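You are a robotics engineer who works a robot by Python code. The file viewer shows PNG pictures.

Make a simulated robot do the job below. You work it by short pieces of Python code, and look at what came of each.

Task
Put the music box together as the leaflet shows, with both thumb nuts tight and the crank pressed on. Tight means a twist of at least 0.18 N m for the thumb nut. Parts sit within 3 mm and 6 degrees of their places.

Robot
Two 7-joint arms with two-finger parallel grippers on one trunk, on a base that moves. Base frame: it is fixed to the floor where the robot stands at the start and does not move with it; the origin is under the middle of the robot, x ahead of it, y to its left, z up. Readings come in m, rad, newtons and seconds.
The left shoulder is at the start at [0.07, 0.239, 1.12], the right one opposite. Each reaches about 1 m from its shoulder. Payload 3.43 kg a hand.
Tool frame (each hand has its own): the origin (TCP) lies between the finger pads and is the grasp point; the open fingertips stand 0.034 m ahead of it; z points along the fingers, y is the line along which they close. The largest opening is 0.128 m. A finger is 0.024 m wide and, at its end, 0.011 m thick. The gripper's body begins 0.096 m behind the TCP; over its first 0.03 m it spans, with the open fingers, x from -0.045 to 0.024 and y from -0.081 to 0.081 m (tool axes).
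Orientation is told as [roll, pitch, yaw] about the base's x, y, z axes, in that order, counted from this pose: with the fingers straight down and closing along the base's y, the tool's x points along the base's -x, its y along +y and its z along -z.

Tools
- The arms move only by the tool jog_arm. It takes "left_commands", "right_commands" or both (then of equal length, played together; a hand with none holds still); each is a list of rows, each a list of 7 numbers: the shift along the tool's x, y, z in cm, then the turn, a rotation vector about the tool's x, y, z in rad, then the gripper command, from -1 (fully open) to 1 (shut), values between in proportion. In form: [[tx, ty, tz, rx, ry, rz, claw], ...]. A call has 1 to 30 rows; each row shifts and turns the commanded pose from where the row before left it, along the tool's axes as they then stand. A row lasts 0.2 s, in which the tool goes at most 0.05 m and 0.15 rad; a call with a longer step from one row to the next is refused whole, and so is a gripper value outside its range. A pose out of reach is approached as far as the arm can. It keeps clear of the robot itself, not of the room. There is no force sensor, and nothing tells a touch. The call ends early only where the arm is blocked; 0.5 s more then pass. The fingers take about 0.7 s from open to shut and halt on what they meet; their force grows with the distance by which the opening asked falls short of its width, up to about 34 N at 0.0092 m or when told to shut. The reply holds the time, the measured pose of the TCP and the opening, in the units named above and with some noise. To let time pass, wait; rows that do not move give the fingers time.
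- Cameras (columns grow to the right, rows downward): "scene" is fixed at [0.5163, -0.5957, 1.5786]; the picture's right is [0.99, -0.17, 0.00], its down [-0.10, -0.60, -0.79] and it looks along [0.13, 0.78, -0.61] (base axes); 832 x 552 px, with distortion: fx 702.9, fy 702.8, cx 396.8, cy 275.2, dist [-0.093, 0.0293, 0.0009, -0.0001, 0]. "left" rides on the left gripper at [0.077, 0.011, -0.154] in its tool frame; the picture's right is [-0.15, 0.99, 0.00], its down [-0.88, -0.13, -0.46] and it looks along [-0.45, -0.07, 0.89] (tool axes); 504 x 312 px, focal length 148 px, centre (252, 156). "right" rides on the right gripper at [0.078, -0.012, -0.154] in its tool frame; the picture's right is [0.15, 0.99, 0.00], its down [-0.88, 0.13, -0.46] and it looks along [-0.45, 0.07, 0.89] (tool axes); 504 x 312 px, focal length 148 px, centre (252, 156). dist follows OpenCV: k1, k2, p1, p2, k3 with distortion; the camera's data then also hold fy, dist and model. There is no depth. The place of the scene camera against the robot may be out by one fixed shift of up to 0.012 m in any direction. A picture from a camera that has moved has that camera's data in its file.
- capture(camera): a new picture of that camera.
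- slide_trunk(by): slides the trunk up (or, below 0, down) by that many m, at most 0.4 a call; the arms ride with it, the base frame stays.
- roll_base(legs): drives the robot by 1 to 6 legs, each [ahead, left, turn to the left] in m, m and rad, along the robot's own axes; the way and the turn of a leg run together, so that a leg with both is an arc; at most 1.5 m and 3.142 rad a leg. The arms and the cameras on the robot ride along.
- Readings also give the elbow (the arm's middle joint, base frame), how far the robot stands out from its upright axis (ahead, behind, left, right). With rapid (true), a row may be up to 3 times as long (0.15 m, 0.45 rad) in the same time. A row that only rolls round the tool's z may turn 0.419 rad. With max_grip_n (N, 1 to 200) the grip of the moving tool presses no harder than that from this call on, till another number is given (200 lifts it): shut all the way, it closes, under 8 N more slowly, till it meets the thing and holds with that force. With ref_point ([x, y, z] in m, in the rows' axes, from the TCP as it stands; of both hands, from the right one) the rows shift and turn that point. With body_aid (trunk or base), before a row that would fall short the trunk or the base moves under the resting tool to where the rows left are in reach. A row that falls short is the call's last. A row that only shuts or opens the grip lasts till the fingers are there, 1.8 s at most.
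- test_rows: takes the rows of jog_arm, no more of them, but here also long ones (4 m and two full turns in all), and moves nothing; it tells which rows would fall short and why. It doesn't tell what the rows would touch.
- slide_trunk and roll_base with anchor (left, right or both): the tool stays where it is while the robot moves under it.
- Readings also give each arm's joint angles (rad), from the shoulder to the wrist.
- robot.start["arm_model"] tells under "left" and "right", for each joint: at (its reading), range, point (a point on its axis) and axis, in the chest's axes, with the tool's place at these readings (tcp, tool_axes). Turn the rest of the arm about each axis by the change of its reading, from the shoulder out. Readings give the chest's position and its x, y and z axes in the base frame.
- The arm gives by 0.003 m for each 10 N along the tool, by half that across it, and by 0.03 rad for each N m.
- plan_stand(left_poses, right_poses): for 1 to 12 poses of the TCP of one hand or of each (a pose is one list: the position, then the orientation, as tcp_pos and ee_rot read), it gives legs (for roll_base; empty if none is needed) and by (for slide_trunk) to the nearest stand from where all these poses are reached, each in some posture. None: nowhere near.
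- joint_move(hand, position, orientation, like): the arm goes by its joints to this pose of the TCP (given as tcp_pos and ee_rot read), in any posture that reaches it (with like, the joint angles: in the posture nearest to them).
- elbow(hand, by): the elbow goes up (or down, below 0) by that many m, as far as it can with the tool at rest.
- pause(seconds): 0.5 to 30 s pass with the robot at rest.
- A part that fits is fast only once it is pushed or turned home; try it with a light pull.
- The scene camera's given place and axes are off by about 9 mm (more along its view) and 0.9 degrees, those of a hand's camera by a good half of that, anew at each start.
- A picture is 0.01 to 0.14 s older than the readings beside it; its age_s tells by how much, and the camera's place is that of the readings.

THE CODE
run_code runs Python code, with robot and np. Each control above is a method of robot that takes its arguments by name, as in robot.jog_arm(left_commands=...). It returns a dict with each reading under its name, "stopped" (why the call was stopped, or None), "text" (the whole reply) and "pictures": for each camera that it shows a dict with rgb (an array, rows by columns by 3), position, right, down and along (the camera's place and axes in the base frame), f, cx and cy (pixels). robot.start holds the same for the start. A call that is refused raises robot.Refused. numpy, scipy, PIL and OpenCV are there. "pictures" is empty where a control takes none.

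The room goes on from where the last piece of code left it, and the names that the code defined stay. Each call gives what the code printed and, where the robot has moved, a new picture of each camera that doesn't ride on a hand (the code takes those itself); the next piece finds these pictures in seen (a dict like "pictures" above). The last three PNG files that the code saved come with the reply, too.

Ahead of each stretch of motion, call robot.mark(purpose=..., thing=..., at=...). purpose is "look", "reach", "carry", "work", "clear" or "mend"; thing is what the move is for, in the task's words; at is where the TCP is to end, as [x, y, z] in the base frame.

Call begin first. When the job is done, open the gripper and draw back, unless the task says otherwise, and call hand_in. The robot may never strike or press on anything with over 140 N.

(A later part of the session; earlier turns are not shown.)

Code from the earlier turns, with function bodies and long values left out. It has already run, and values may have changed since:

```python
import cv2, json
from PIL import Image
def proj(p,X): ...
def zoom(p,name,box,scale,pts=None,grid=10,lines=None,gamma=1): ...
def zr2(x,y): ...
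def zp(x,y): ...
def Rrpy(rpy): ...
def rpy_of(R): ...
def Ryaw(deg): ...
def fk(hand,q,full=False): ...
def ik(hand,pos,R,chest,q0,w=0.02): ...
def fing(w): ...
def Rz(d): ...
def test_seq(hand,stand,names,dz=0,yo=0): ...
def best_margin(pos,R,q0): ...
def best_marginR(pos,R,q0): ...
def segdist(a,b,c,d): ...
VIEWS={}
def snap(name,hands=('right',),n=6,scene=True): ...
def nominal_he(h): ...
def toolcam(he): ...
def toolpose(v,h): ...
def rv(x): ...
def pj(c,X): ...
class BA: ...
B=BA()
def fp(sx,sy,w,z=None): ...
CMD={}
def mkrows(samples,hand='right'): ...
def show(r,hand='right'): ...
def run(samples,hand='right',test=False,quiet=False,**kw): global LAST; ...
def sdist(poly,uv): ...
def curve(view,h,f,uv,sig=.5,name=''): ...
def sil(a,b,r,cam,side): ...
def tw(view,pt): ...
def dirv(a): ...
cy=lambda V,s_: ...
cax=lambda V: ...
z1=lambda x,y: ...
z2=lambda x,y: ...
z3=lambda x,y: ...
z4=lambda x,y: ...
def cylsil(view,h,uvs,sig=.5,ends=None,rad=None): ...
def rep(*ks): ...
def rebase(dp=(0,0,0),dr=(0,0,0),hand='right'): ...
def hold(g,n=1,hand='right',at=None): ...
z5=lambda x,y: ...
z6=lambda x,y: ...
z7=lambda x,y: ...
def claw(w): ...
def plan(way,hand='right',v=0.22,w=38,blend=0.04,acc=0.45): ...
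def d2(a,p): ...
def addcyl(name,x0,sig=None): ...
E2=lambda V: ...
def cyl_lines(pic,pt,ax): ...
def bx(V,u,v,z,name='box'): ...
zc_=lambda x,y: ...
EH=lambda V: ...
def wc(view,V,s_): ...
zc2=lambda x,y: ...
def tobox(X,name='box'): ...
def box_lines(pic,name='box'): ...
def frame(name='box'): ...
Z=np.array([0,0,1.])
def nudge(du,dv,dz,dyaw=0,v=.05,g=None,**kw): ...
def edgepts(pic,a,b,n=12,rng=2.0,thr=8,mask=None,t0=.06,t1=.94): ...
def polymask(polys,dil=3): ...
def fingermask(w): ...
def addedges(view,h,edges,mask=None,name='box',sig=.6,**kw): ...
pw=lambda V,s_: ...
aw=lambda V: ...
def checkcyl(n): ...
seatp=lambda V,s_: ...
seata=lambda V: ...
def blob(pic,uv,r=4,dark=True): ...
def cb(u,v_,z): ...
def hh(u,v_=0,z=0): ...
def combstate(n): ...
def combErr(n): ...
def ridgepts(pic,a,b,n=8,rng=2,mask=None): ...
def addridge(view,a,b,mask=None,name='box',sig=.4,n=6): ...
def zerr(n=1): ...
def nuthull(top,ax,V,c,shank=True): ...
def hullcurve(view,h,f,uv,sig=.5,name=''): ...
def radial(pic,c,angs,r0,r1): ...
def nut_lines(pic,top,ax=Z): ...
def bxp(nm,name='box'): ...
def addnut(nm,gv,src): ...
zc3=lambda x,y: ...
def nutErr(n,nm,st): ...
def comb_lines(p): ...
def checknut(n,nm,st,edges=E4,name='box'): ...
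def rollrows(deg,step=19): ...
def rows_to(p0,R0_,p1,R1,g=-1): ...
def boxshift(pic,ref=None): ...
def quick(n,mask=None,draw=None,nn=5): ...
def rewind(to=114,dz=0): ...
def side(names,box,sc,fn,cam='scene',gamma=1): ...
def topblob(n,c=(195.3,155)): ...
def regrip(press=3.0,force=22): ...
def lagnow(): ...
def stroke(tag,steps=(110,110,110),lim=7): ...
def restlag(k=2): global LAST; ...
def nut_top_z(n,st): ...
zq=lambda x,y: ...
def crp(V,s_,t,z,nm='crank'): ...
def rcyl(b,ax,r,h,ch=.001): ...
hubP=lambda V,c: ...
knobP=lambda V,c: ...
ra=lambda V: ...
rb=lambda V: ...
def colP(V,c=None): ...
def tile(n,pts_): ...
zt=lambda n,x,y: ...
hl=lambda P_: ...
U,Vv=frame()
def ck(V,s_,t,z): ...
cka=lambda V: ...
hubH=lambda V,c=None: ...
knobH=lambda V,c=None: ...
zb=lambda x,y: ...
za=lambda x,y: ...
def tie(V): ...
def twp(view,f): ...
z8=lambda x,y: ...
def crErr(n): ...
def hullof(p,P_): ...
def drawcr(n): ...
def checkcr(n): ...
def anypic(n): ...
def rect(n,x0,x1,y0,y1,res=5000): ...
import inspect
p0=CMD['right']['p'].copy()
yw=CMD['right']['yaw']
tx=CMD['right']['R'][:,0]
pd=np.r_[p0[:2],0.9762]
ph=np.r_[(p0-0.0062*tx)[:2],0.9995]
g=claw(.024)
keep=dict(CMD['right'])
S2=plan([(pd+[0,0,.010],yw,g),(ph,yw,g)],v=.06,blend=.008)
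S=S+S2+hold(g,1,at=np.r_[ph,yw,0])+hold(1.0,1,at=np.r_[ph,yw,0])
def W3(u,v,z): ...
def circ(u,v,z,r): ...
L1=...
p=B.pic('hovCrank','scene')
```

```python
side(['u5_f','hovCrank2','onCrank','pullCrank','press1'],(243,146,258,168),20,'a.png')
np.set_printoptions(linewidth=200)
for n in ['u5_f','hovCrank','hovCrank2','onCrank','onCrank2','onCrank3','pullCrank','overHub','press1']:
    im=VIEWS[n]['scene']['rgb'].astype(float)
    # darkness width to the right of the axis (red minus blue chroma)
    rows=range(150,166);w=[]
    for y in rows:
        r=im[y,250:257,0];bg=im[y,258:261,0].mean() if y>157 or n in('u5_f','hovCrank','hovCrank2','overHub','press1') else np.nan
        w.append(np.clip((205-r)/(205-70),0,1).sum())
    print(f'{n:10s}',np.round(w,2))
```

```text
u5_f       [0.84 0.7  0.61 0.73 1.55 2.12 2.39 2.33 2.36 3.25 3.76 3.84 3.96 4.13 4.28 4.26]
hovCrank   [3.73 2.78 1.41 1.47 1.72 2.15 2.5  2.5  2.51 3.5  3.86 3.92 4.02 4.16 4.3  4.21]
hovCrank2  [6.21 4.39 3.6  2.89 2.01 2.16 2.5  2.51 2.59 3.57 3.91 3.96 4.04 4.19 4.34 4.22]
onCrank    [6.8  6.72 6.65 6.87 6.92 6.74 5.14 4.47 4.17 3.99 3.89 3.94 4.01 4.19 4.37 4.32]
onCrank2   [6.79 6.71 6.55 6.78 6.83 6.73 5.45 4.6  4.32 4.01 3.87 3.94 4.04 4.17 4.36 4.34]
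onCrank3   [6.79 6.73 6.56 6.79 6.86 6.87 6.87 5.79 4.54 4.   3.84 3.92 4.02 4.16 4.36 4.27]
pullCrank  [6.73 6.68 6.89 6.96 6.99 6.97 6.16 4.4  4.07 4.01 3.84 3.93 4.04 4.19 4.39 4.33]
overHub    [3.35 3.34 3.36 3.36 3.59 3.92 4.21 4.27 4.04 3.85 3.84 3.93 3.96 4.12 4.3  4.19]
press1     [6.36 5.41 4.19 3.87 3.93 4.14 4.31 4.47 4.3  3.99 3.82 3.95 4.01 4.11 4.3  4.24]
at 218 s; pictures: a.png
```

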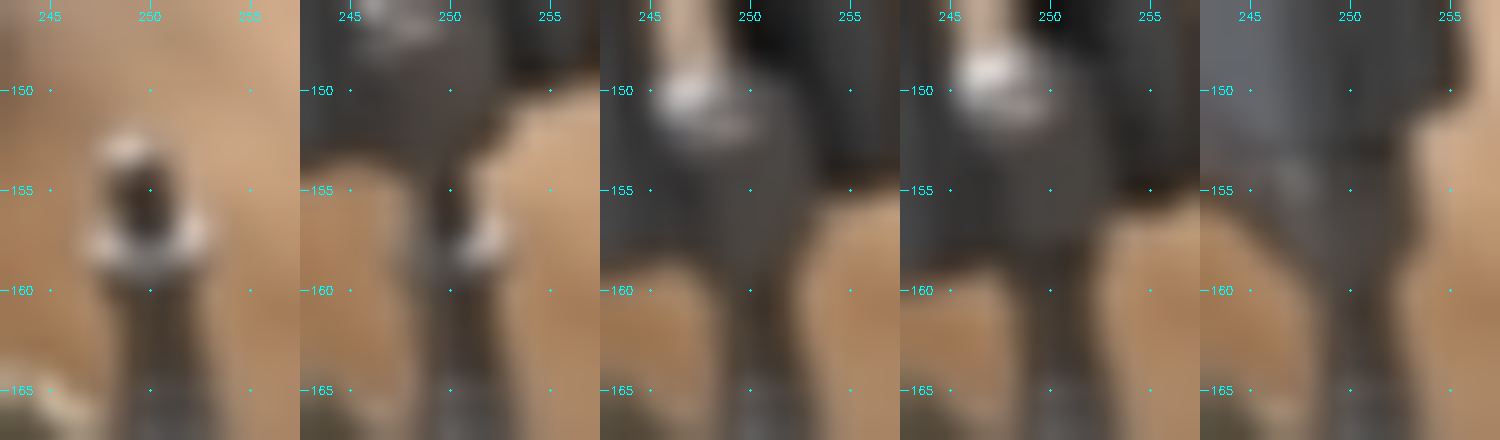

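```python
robot.mark(purpose='clear',thing='crank',at=[0.433,0.620,1.003])
nudge(0,0,(1.003-CMD['right']['p'][2])*1000,v=.05)
print(zerr())
snap('rel1',n=8)
side(['overHub','press1','rel1'],(228,132,262,172),14,'b.png')
side(['overHub','press1','rel1'],(235,98,278,150),11,'a.png',cam='right')
```

```text
t 219.7 stop None tcp [0.432  0.6203 1.0028] err mm [ 0.9  0.2 -0.2] rot err mrad [-0.9 -0.5 -7.1] yaw -61.3 w 0.0 q [1.33, 0.049, -1.445, 1.499, -1.822, 1.663, -0.023]
[1.2564 0.3409 0.0751]
at 220 s; pictures: scene, b.png, a.png
```

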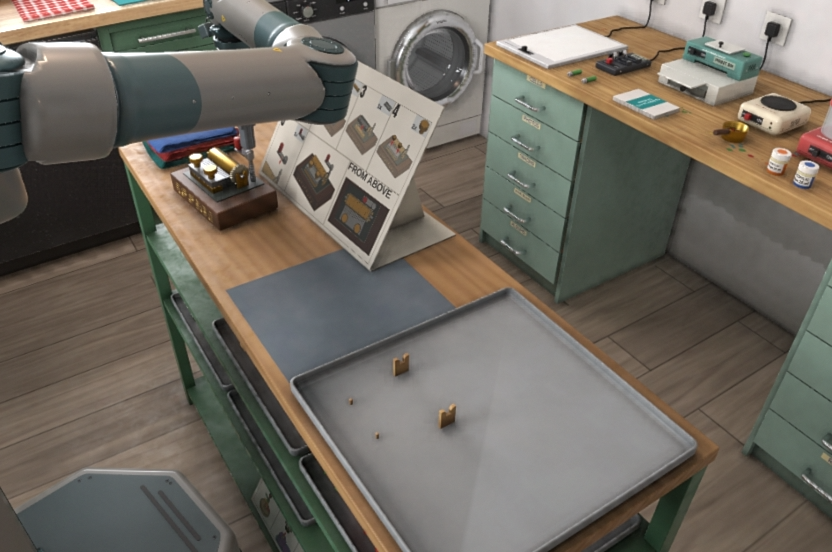

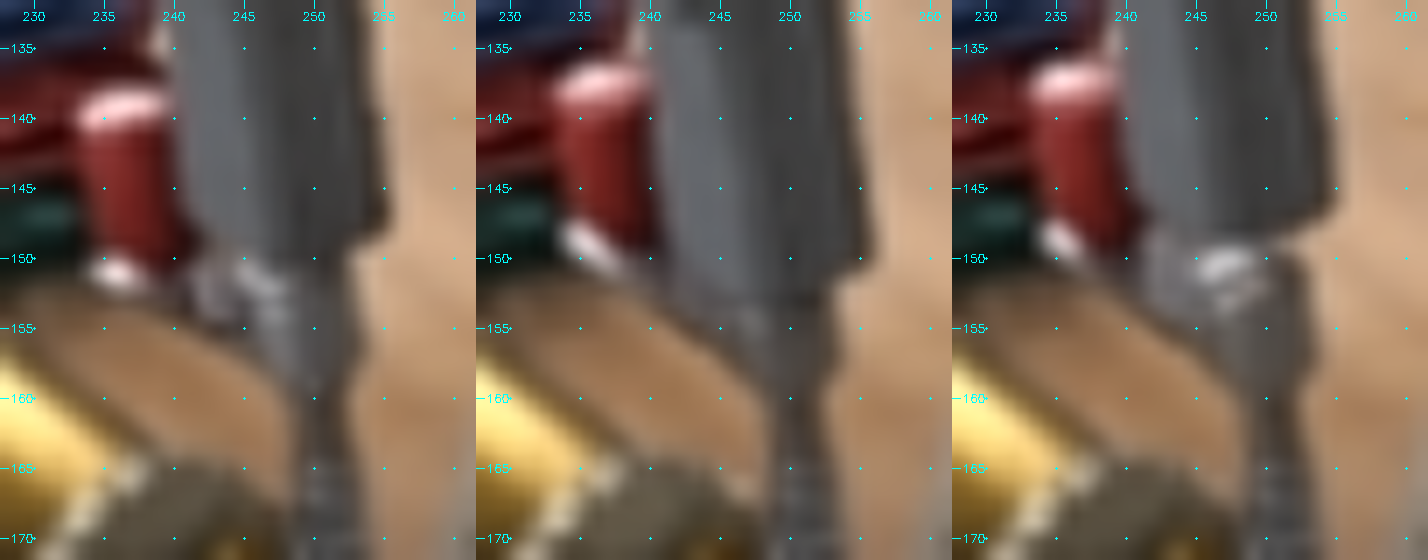

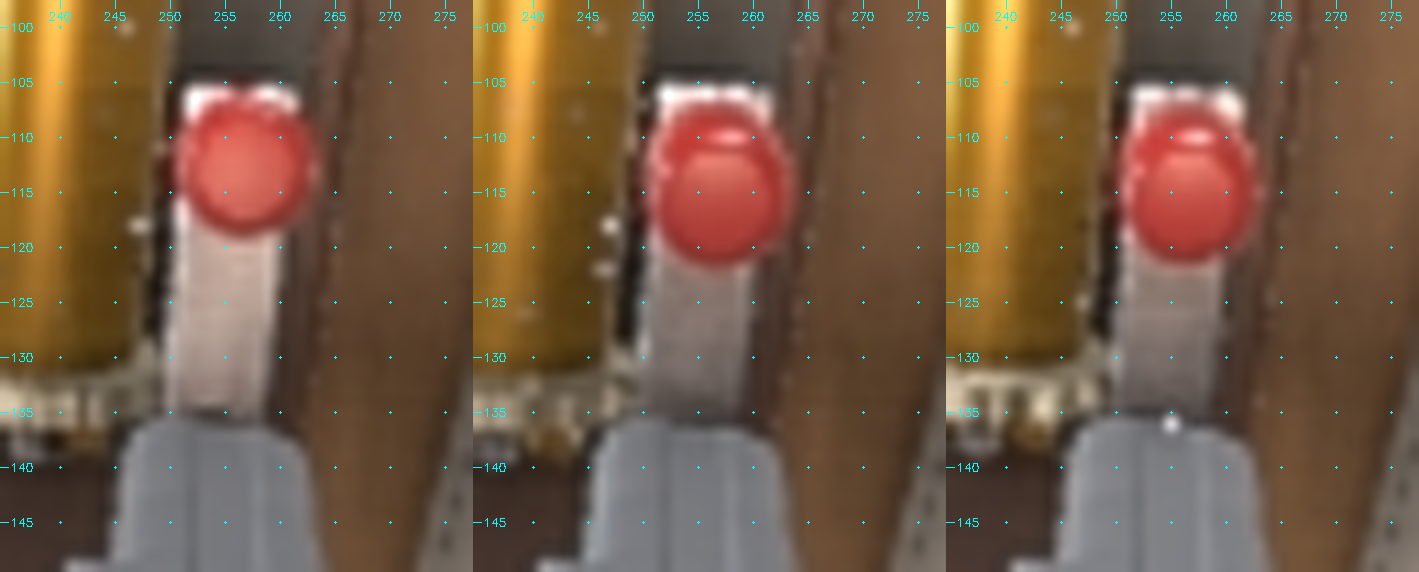

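```python
def fing(n,tip=.0344):
    t,R=B.tool(n);w=VIEWS[n]['read']['right_grip_width'];L=[]
    for s in(1,-1):
        y0,y1=s*w/2,s*(w/2+.011)
        L.append(np.array([t+R@np.array([x,y,tip]) for x,y in[(-.012,y0),(.012,y0),(.012,y1),(-.012,y1),(-.012,y0)]]))
    return L
ims=[]
for n in ['onCrank3','press1','rel1']:
    p=B.pic(n,'scene')
    zoom(p,'_t.png',(232,138,262,168),17,lines=[proj(p,l) for l in fing(n)]+([proj(p,circ(-53.5,26.3,z,8.2)) for z in(50,64)] if n=='rel1' else []),grid=0);ims.append(np.array(Image.open('_t.png')))
import os;os.remove('_t.png');Image.fromarray(np.concatenate(ims,1)).save('a.png')
side(['u5_f','rel1'],(240,143,260,165),32,'b.png')
```

```text
at 220 s; pictures: a.png, b.png
```

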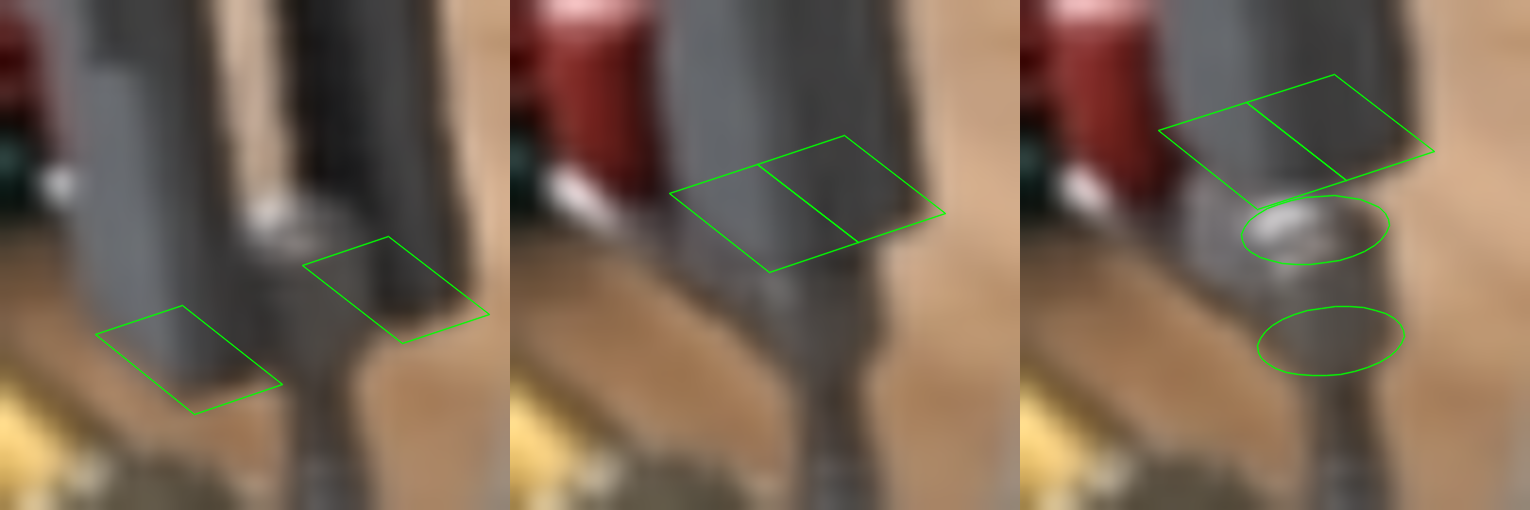

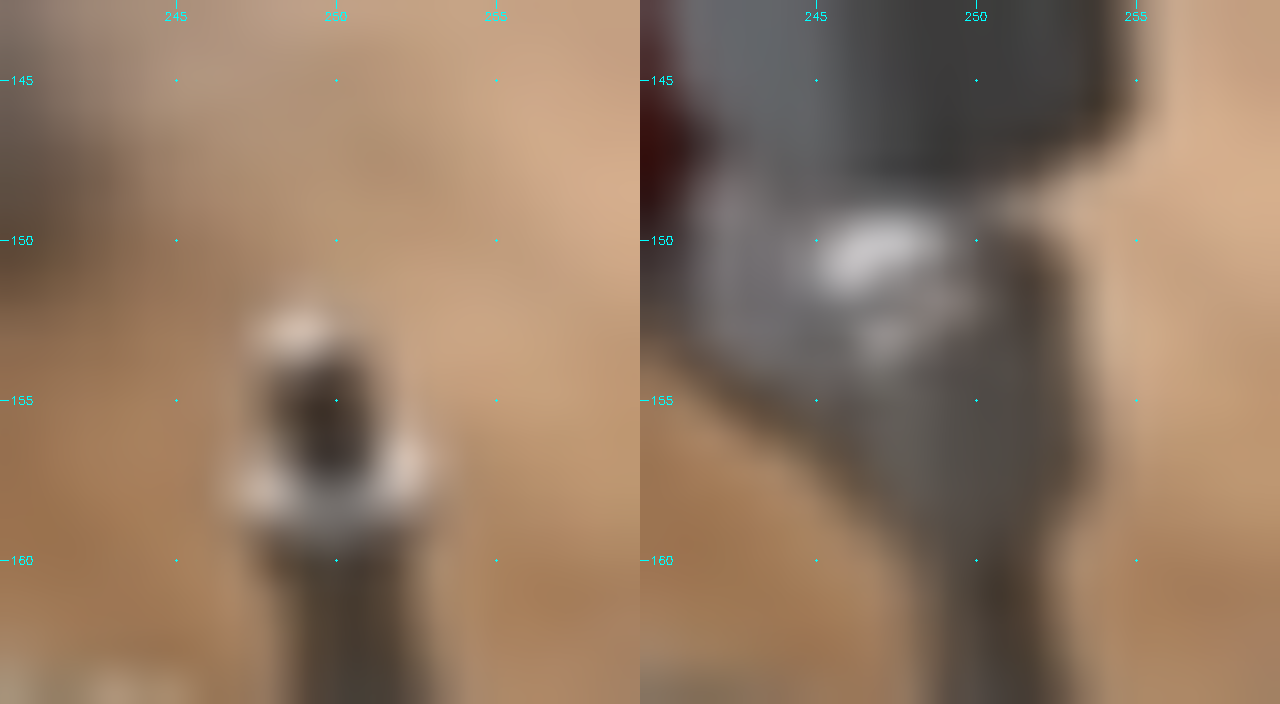

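```python
p0=CMD['right']['p'].copy();yw=CMD['right']['yaw']
p1=p0+np.array([0,0,.035])-.01*Vv
p2=p0-.05*Vv-.04*U+np.array([0,0,.07])
p3=np.array([0.40,0.48,1.10])
robot.mark(purpose='clear',thing='music box',at=list(p3))
S=plan([(p1,yw,1.0),(p2,yw,1.0),(p3,yw,-1.0)],v=.16,blend=.03)
run(S,test=True)
run(S)
snap('final',n=8)
zoom(VIEWS['final']['scene'],'a.png',(160,120,290,235),9,grid=0)
Image.fromarray(cv2.resize(VIEWS['final']['right']['rgb'].astype(np.uint8),None,fx=2.5,fy=2.5,interpolation=cv2.INTER_CUBIC)).save('b.png')
print(boxshift(VIEWS['final']['scene']))
```

```text
every row is in reach 8
t 221.8 stop None tcp [0.402  0.4807 1.1003] err mm [2.  0.7 0.3] rot err mrad [-0.1  2.2 -7.1] yaw -61.3 w 0.1272 q [1.491, 0.29, -1.431, 2.046, -1.588, 1.709, 0.302]
[(-0.34, -0.19), (-0.03, -0.0), (0.02, 0.01)]
at 222 s; pictures: scene, a.png, b.png
```

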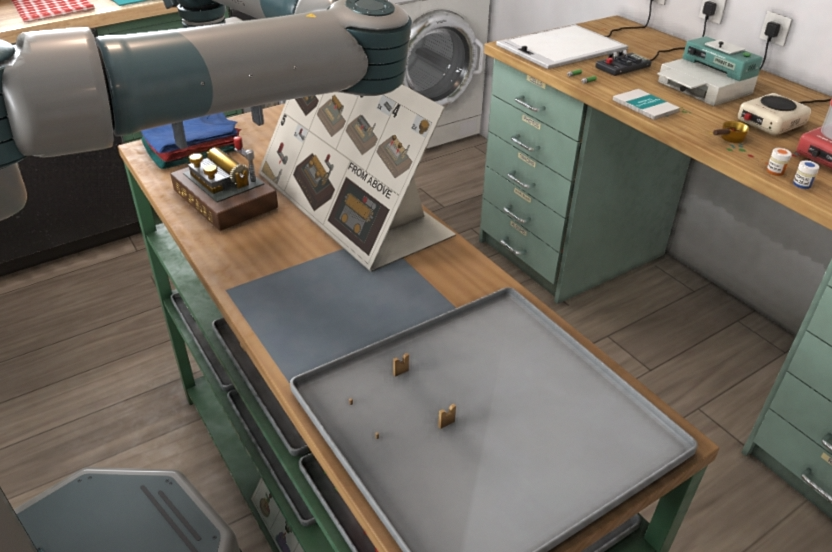

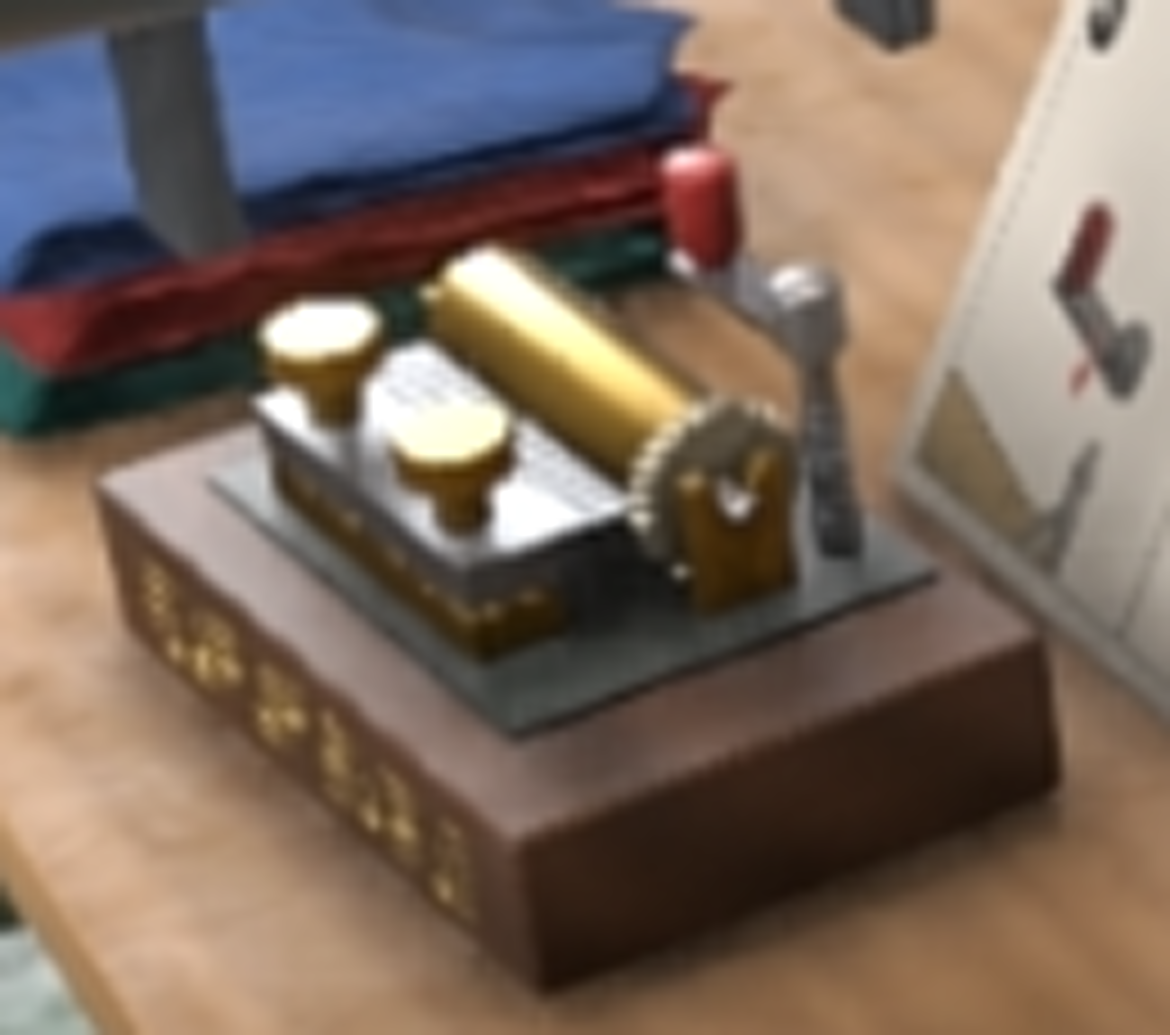

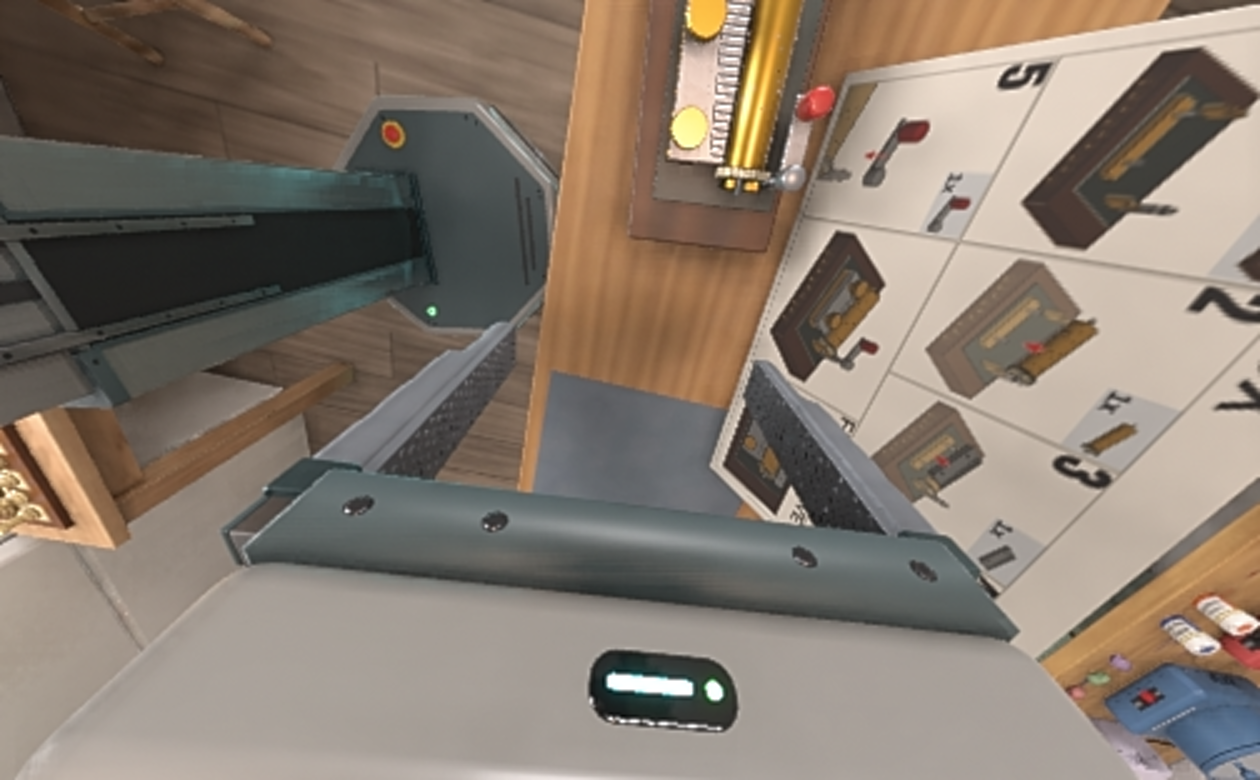

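```python
p=B.pic('final','right')
L=[proj(p,circ(-13.5,26.3,77,7.6)),proj(p,circ(-53.5,26.3,64,8.2))]+[proj(p,circ(s*30,-47.6,44.8,12.4)) for s in(1,-1)]
zoom(p,'a.png',(245,0,345,105),10,lines=L,grid=0)
side(['overHub','rel1','final'],(228,132,262,172),14,'b.png')
Image.fromarray(np.concatenate([VIEWS['start']['scene']['rgb'],VIEWS['final']['scene']['rgb']],1).astype(np.uint8)).save('c.png')
```

```text
at 222 s; pictures: a.png, b.png, c.png
```

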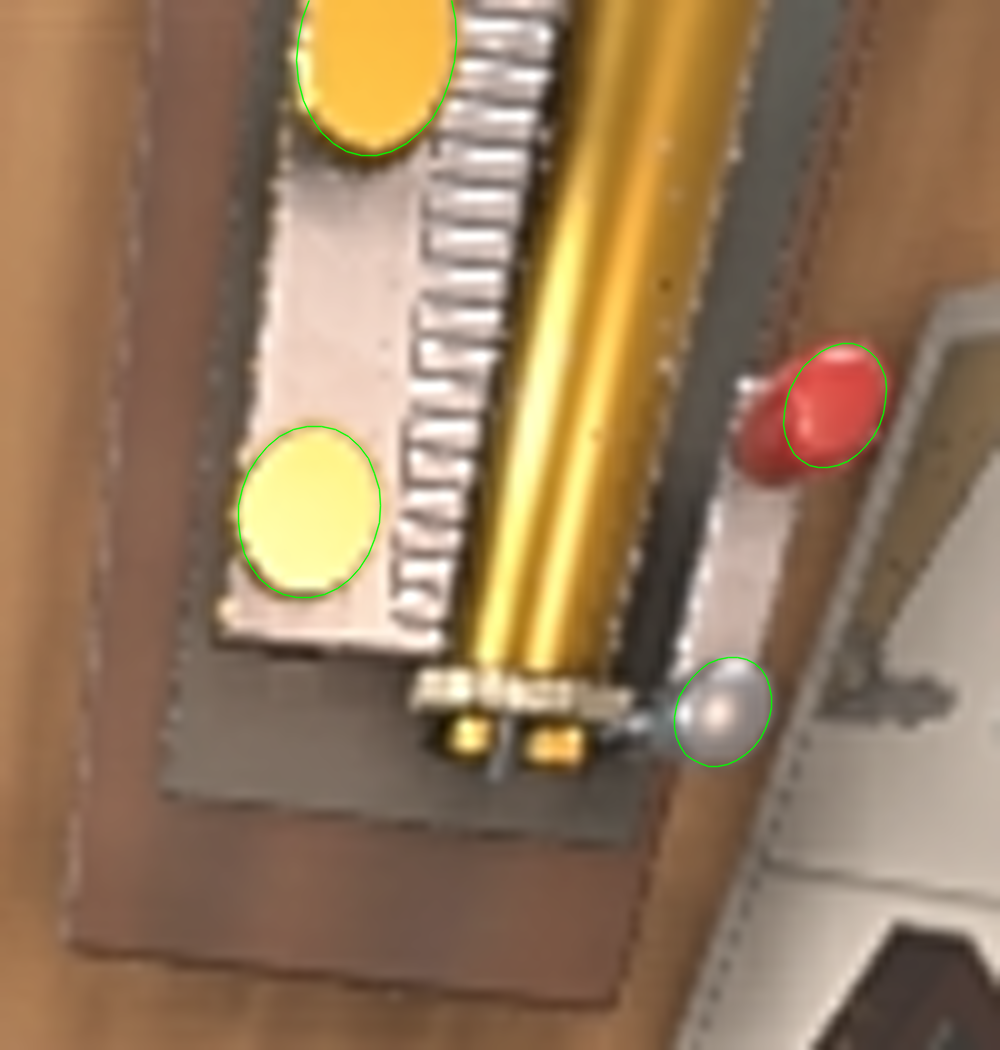

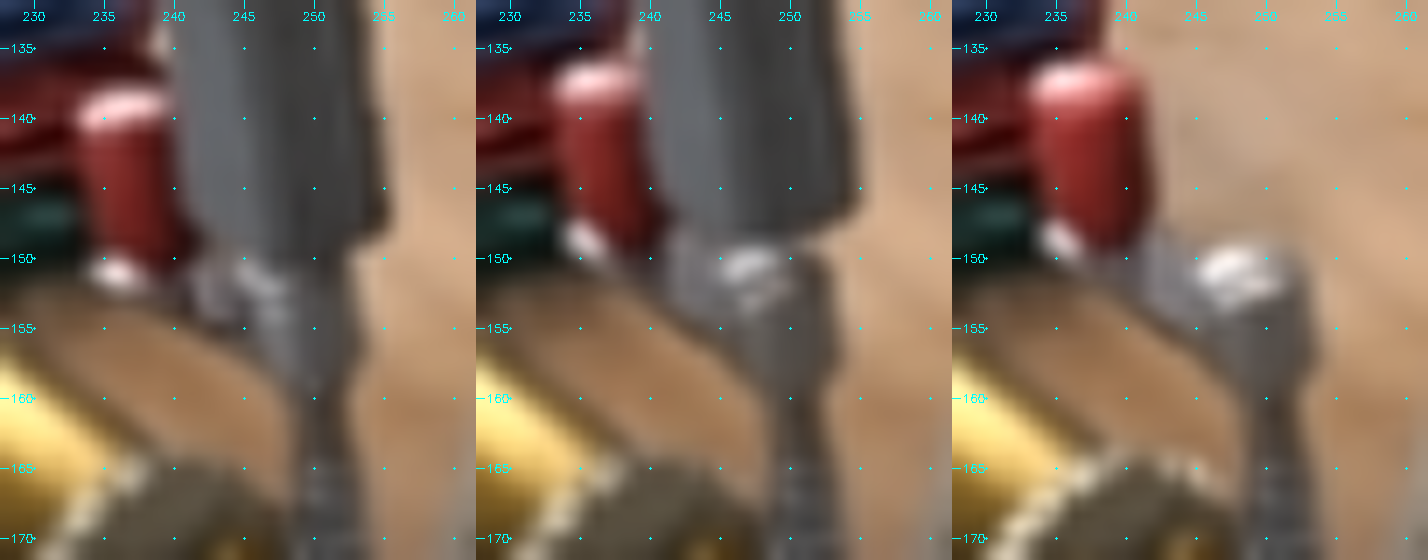

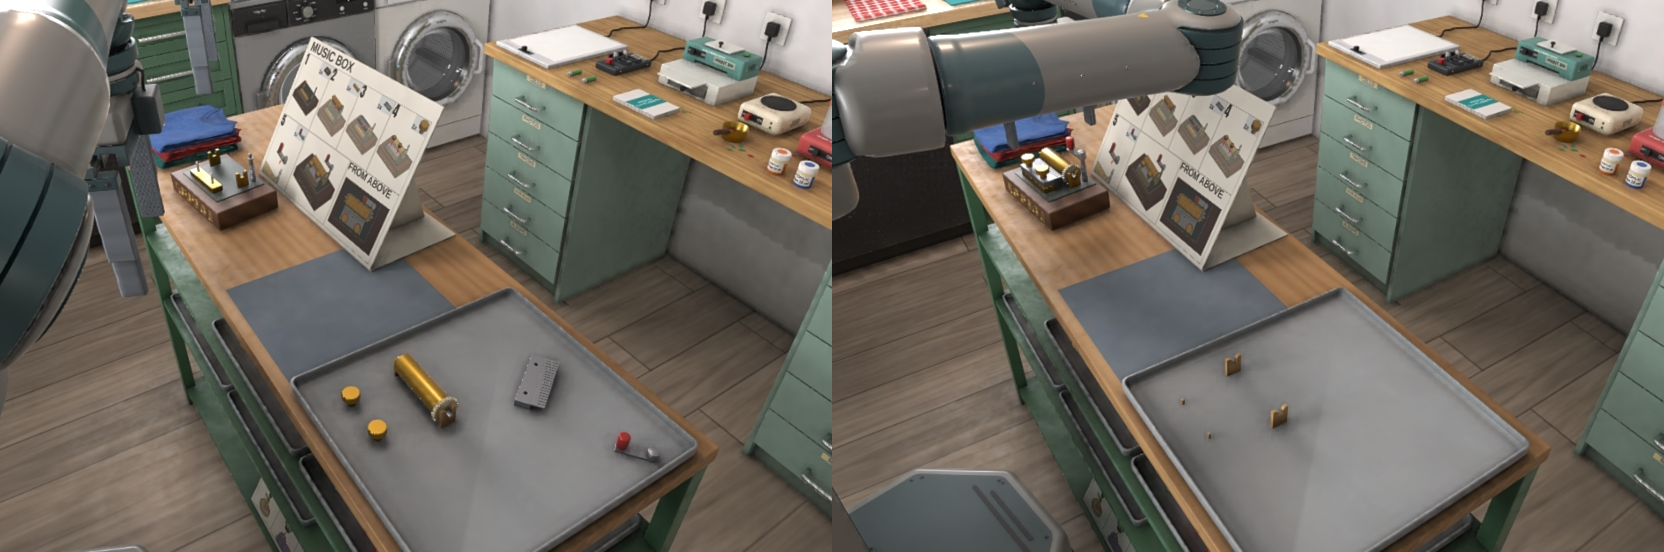

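Request:
hand_in()

```text
Handed in.
```

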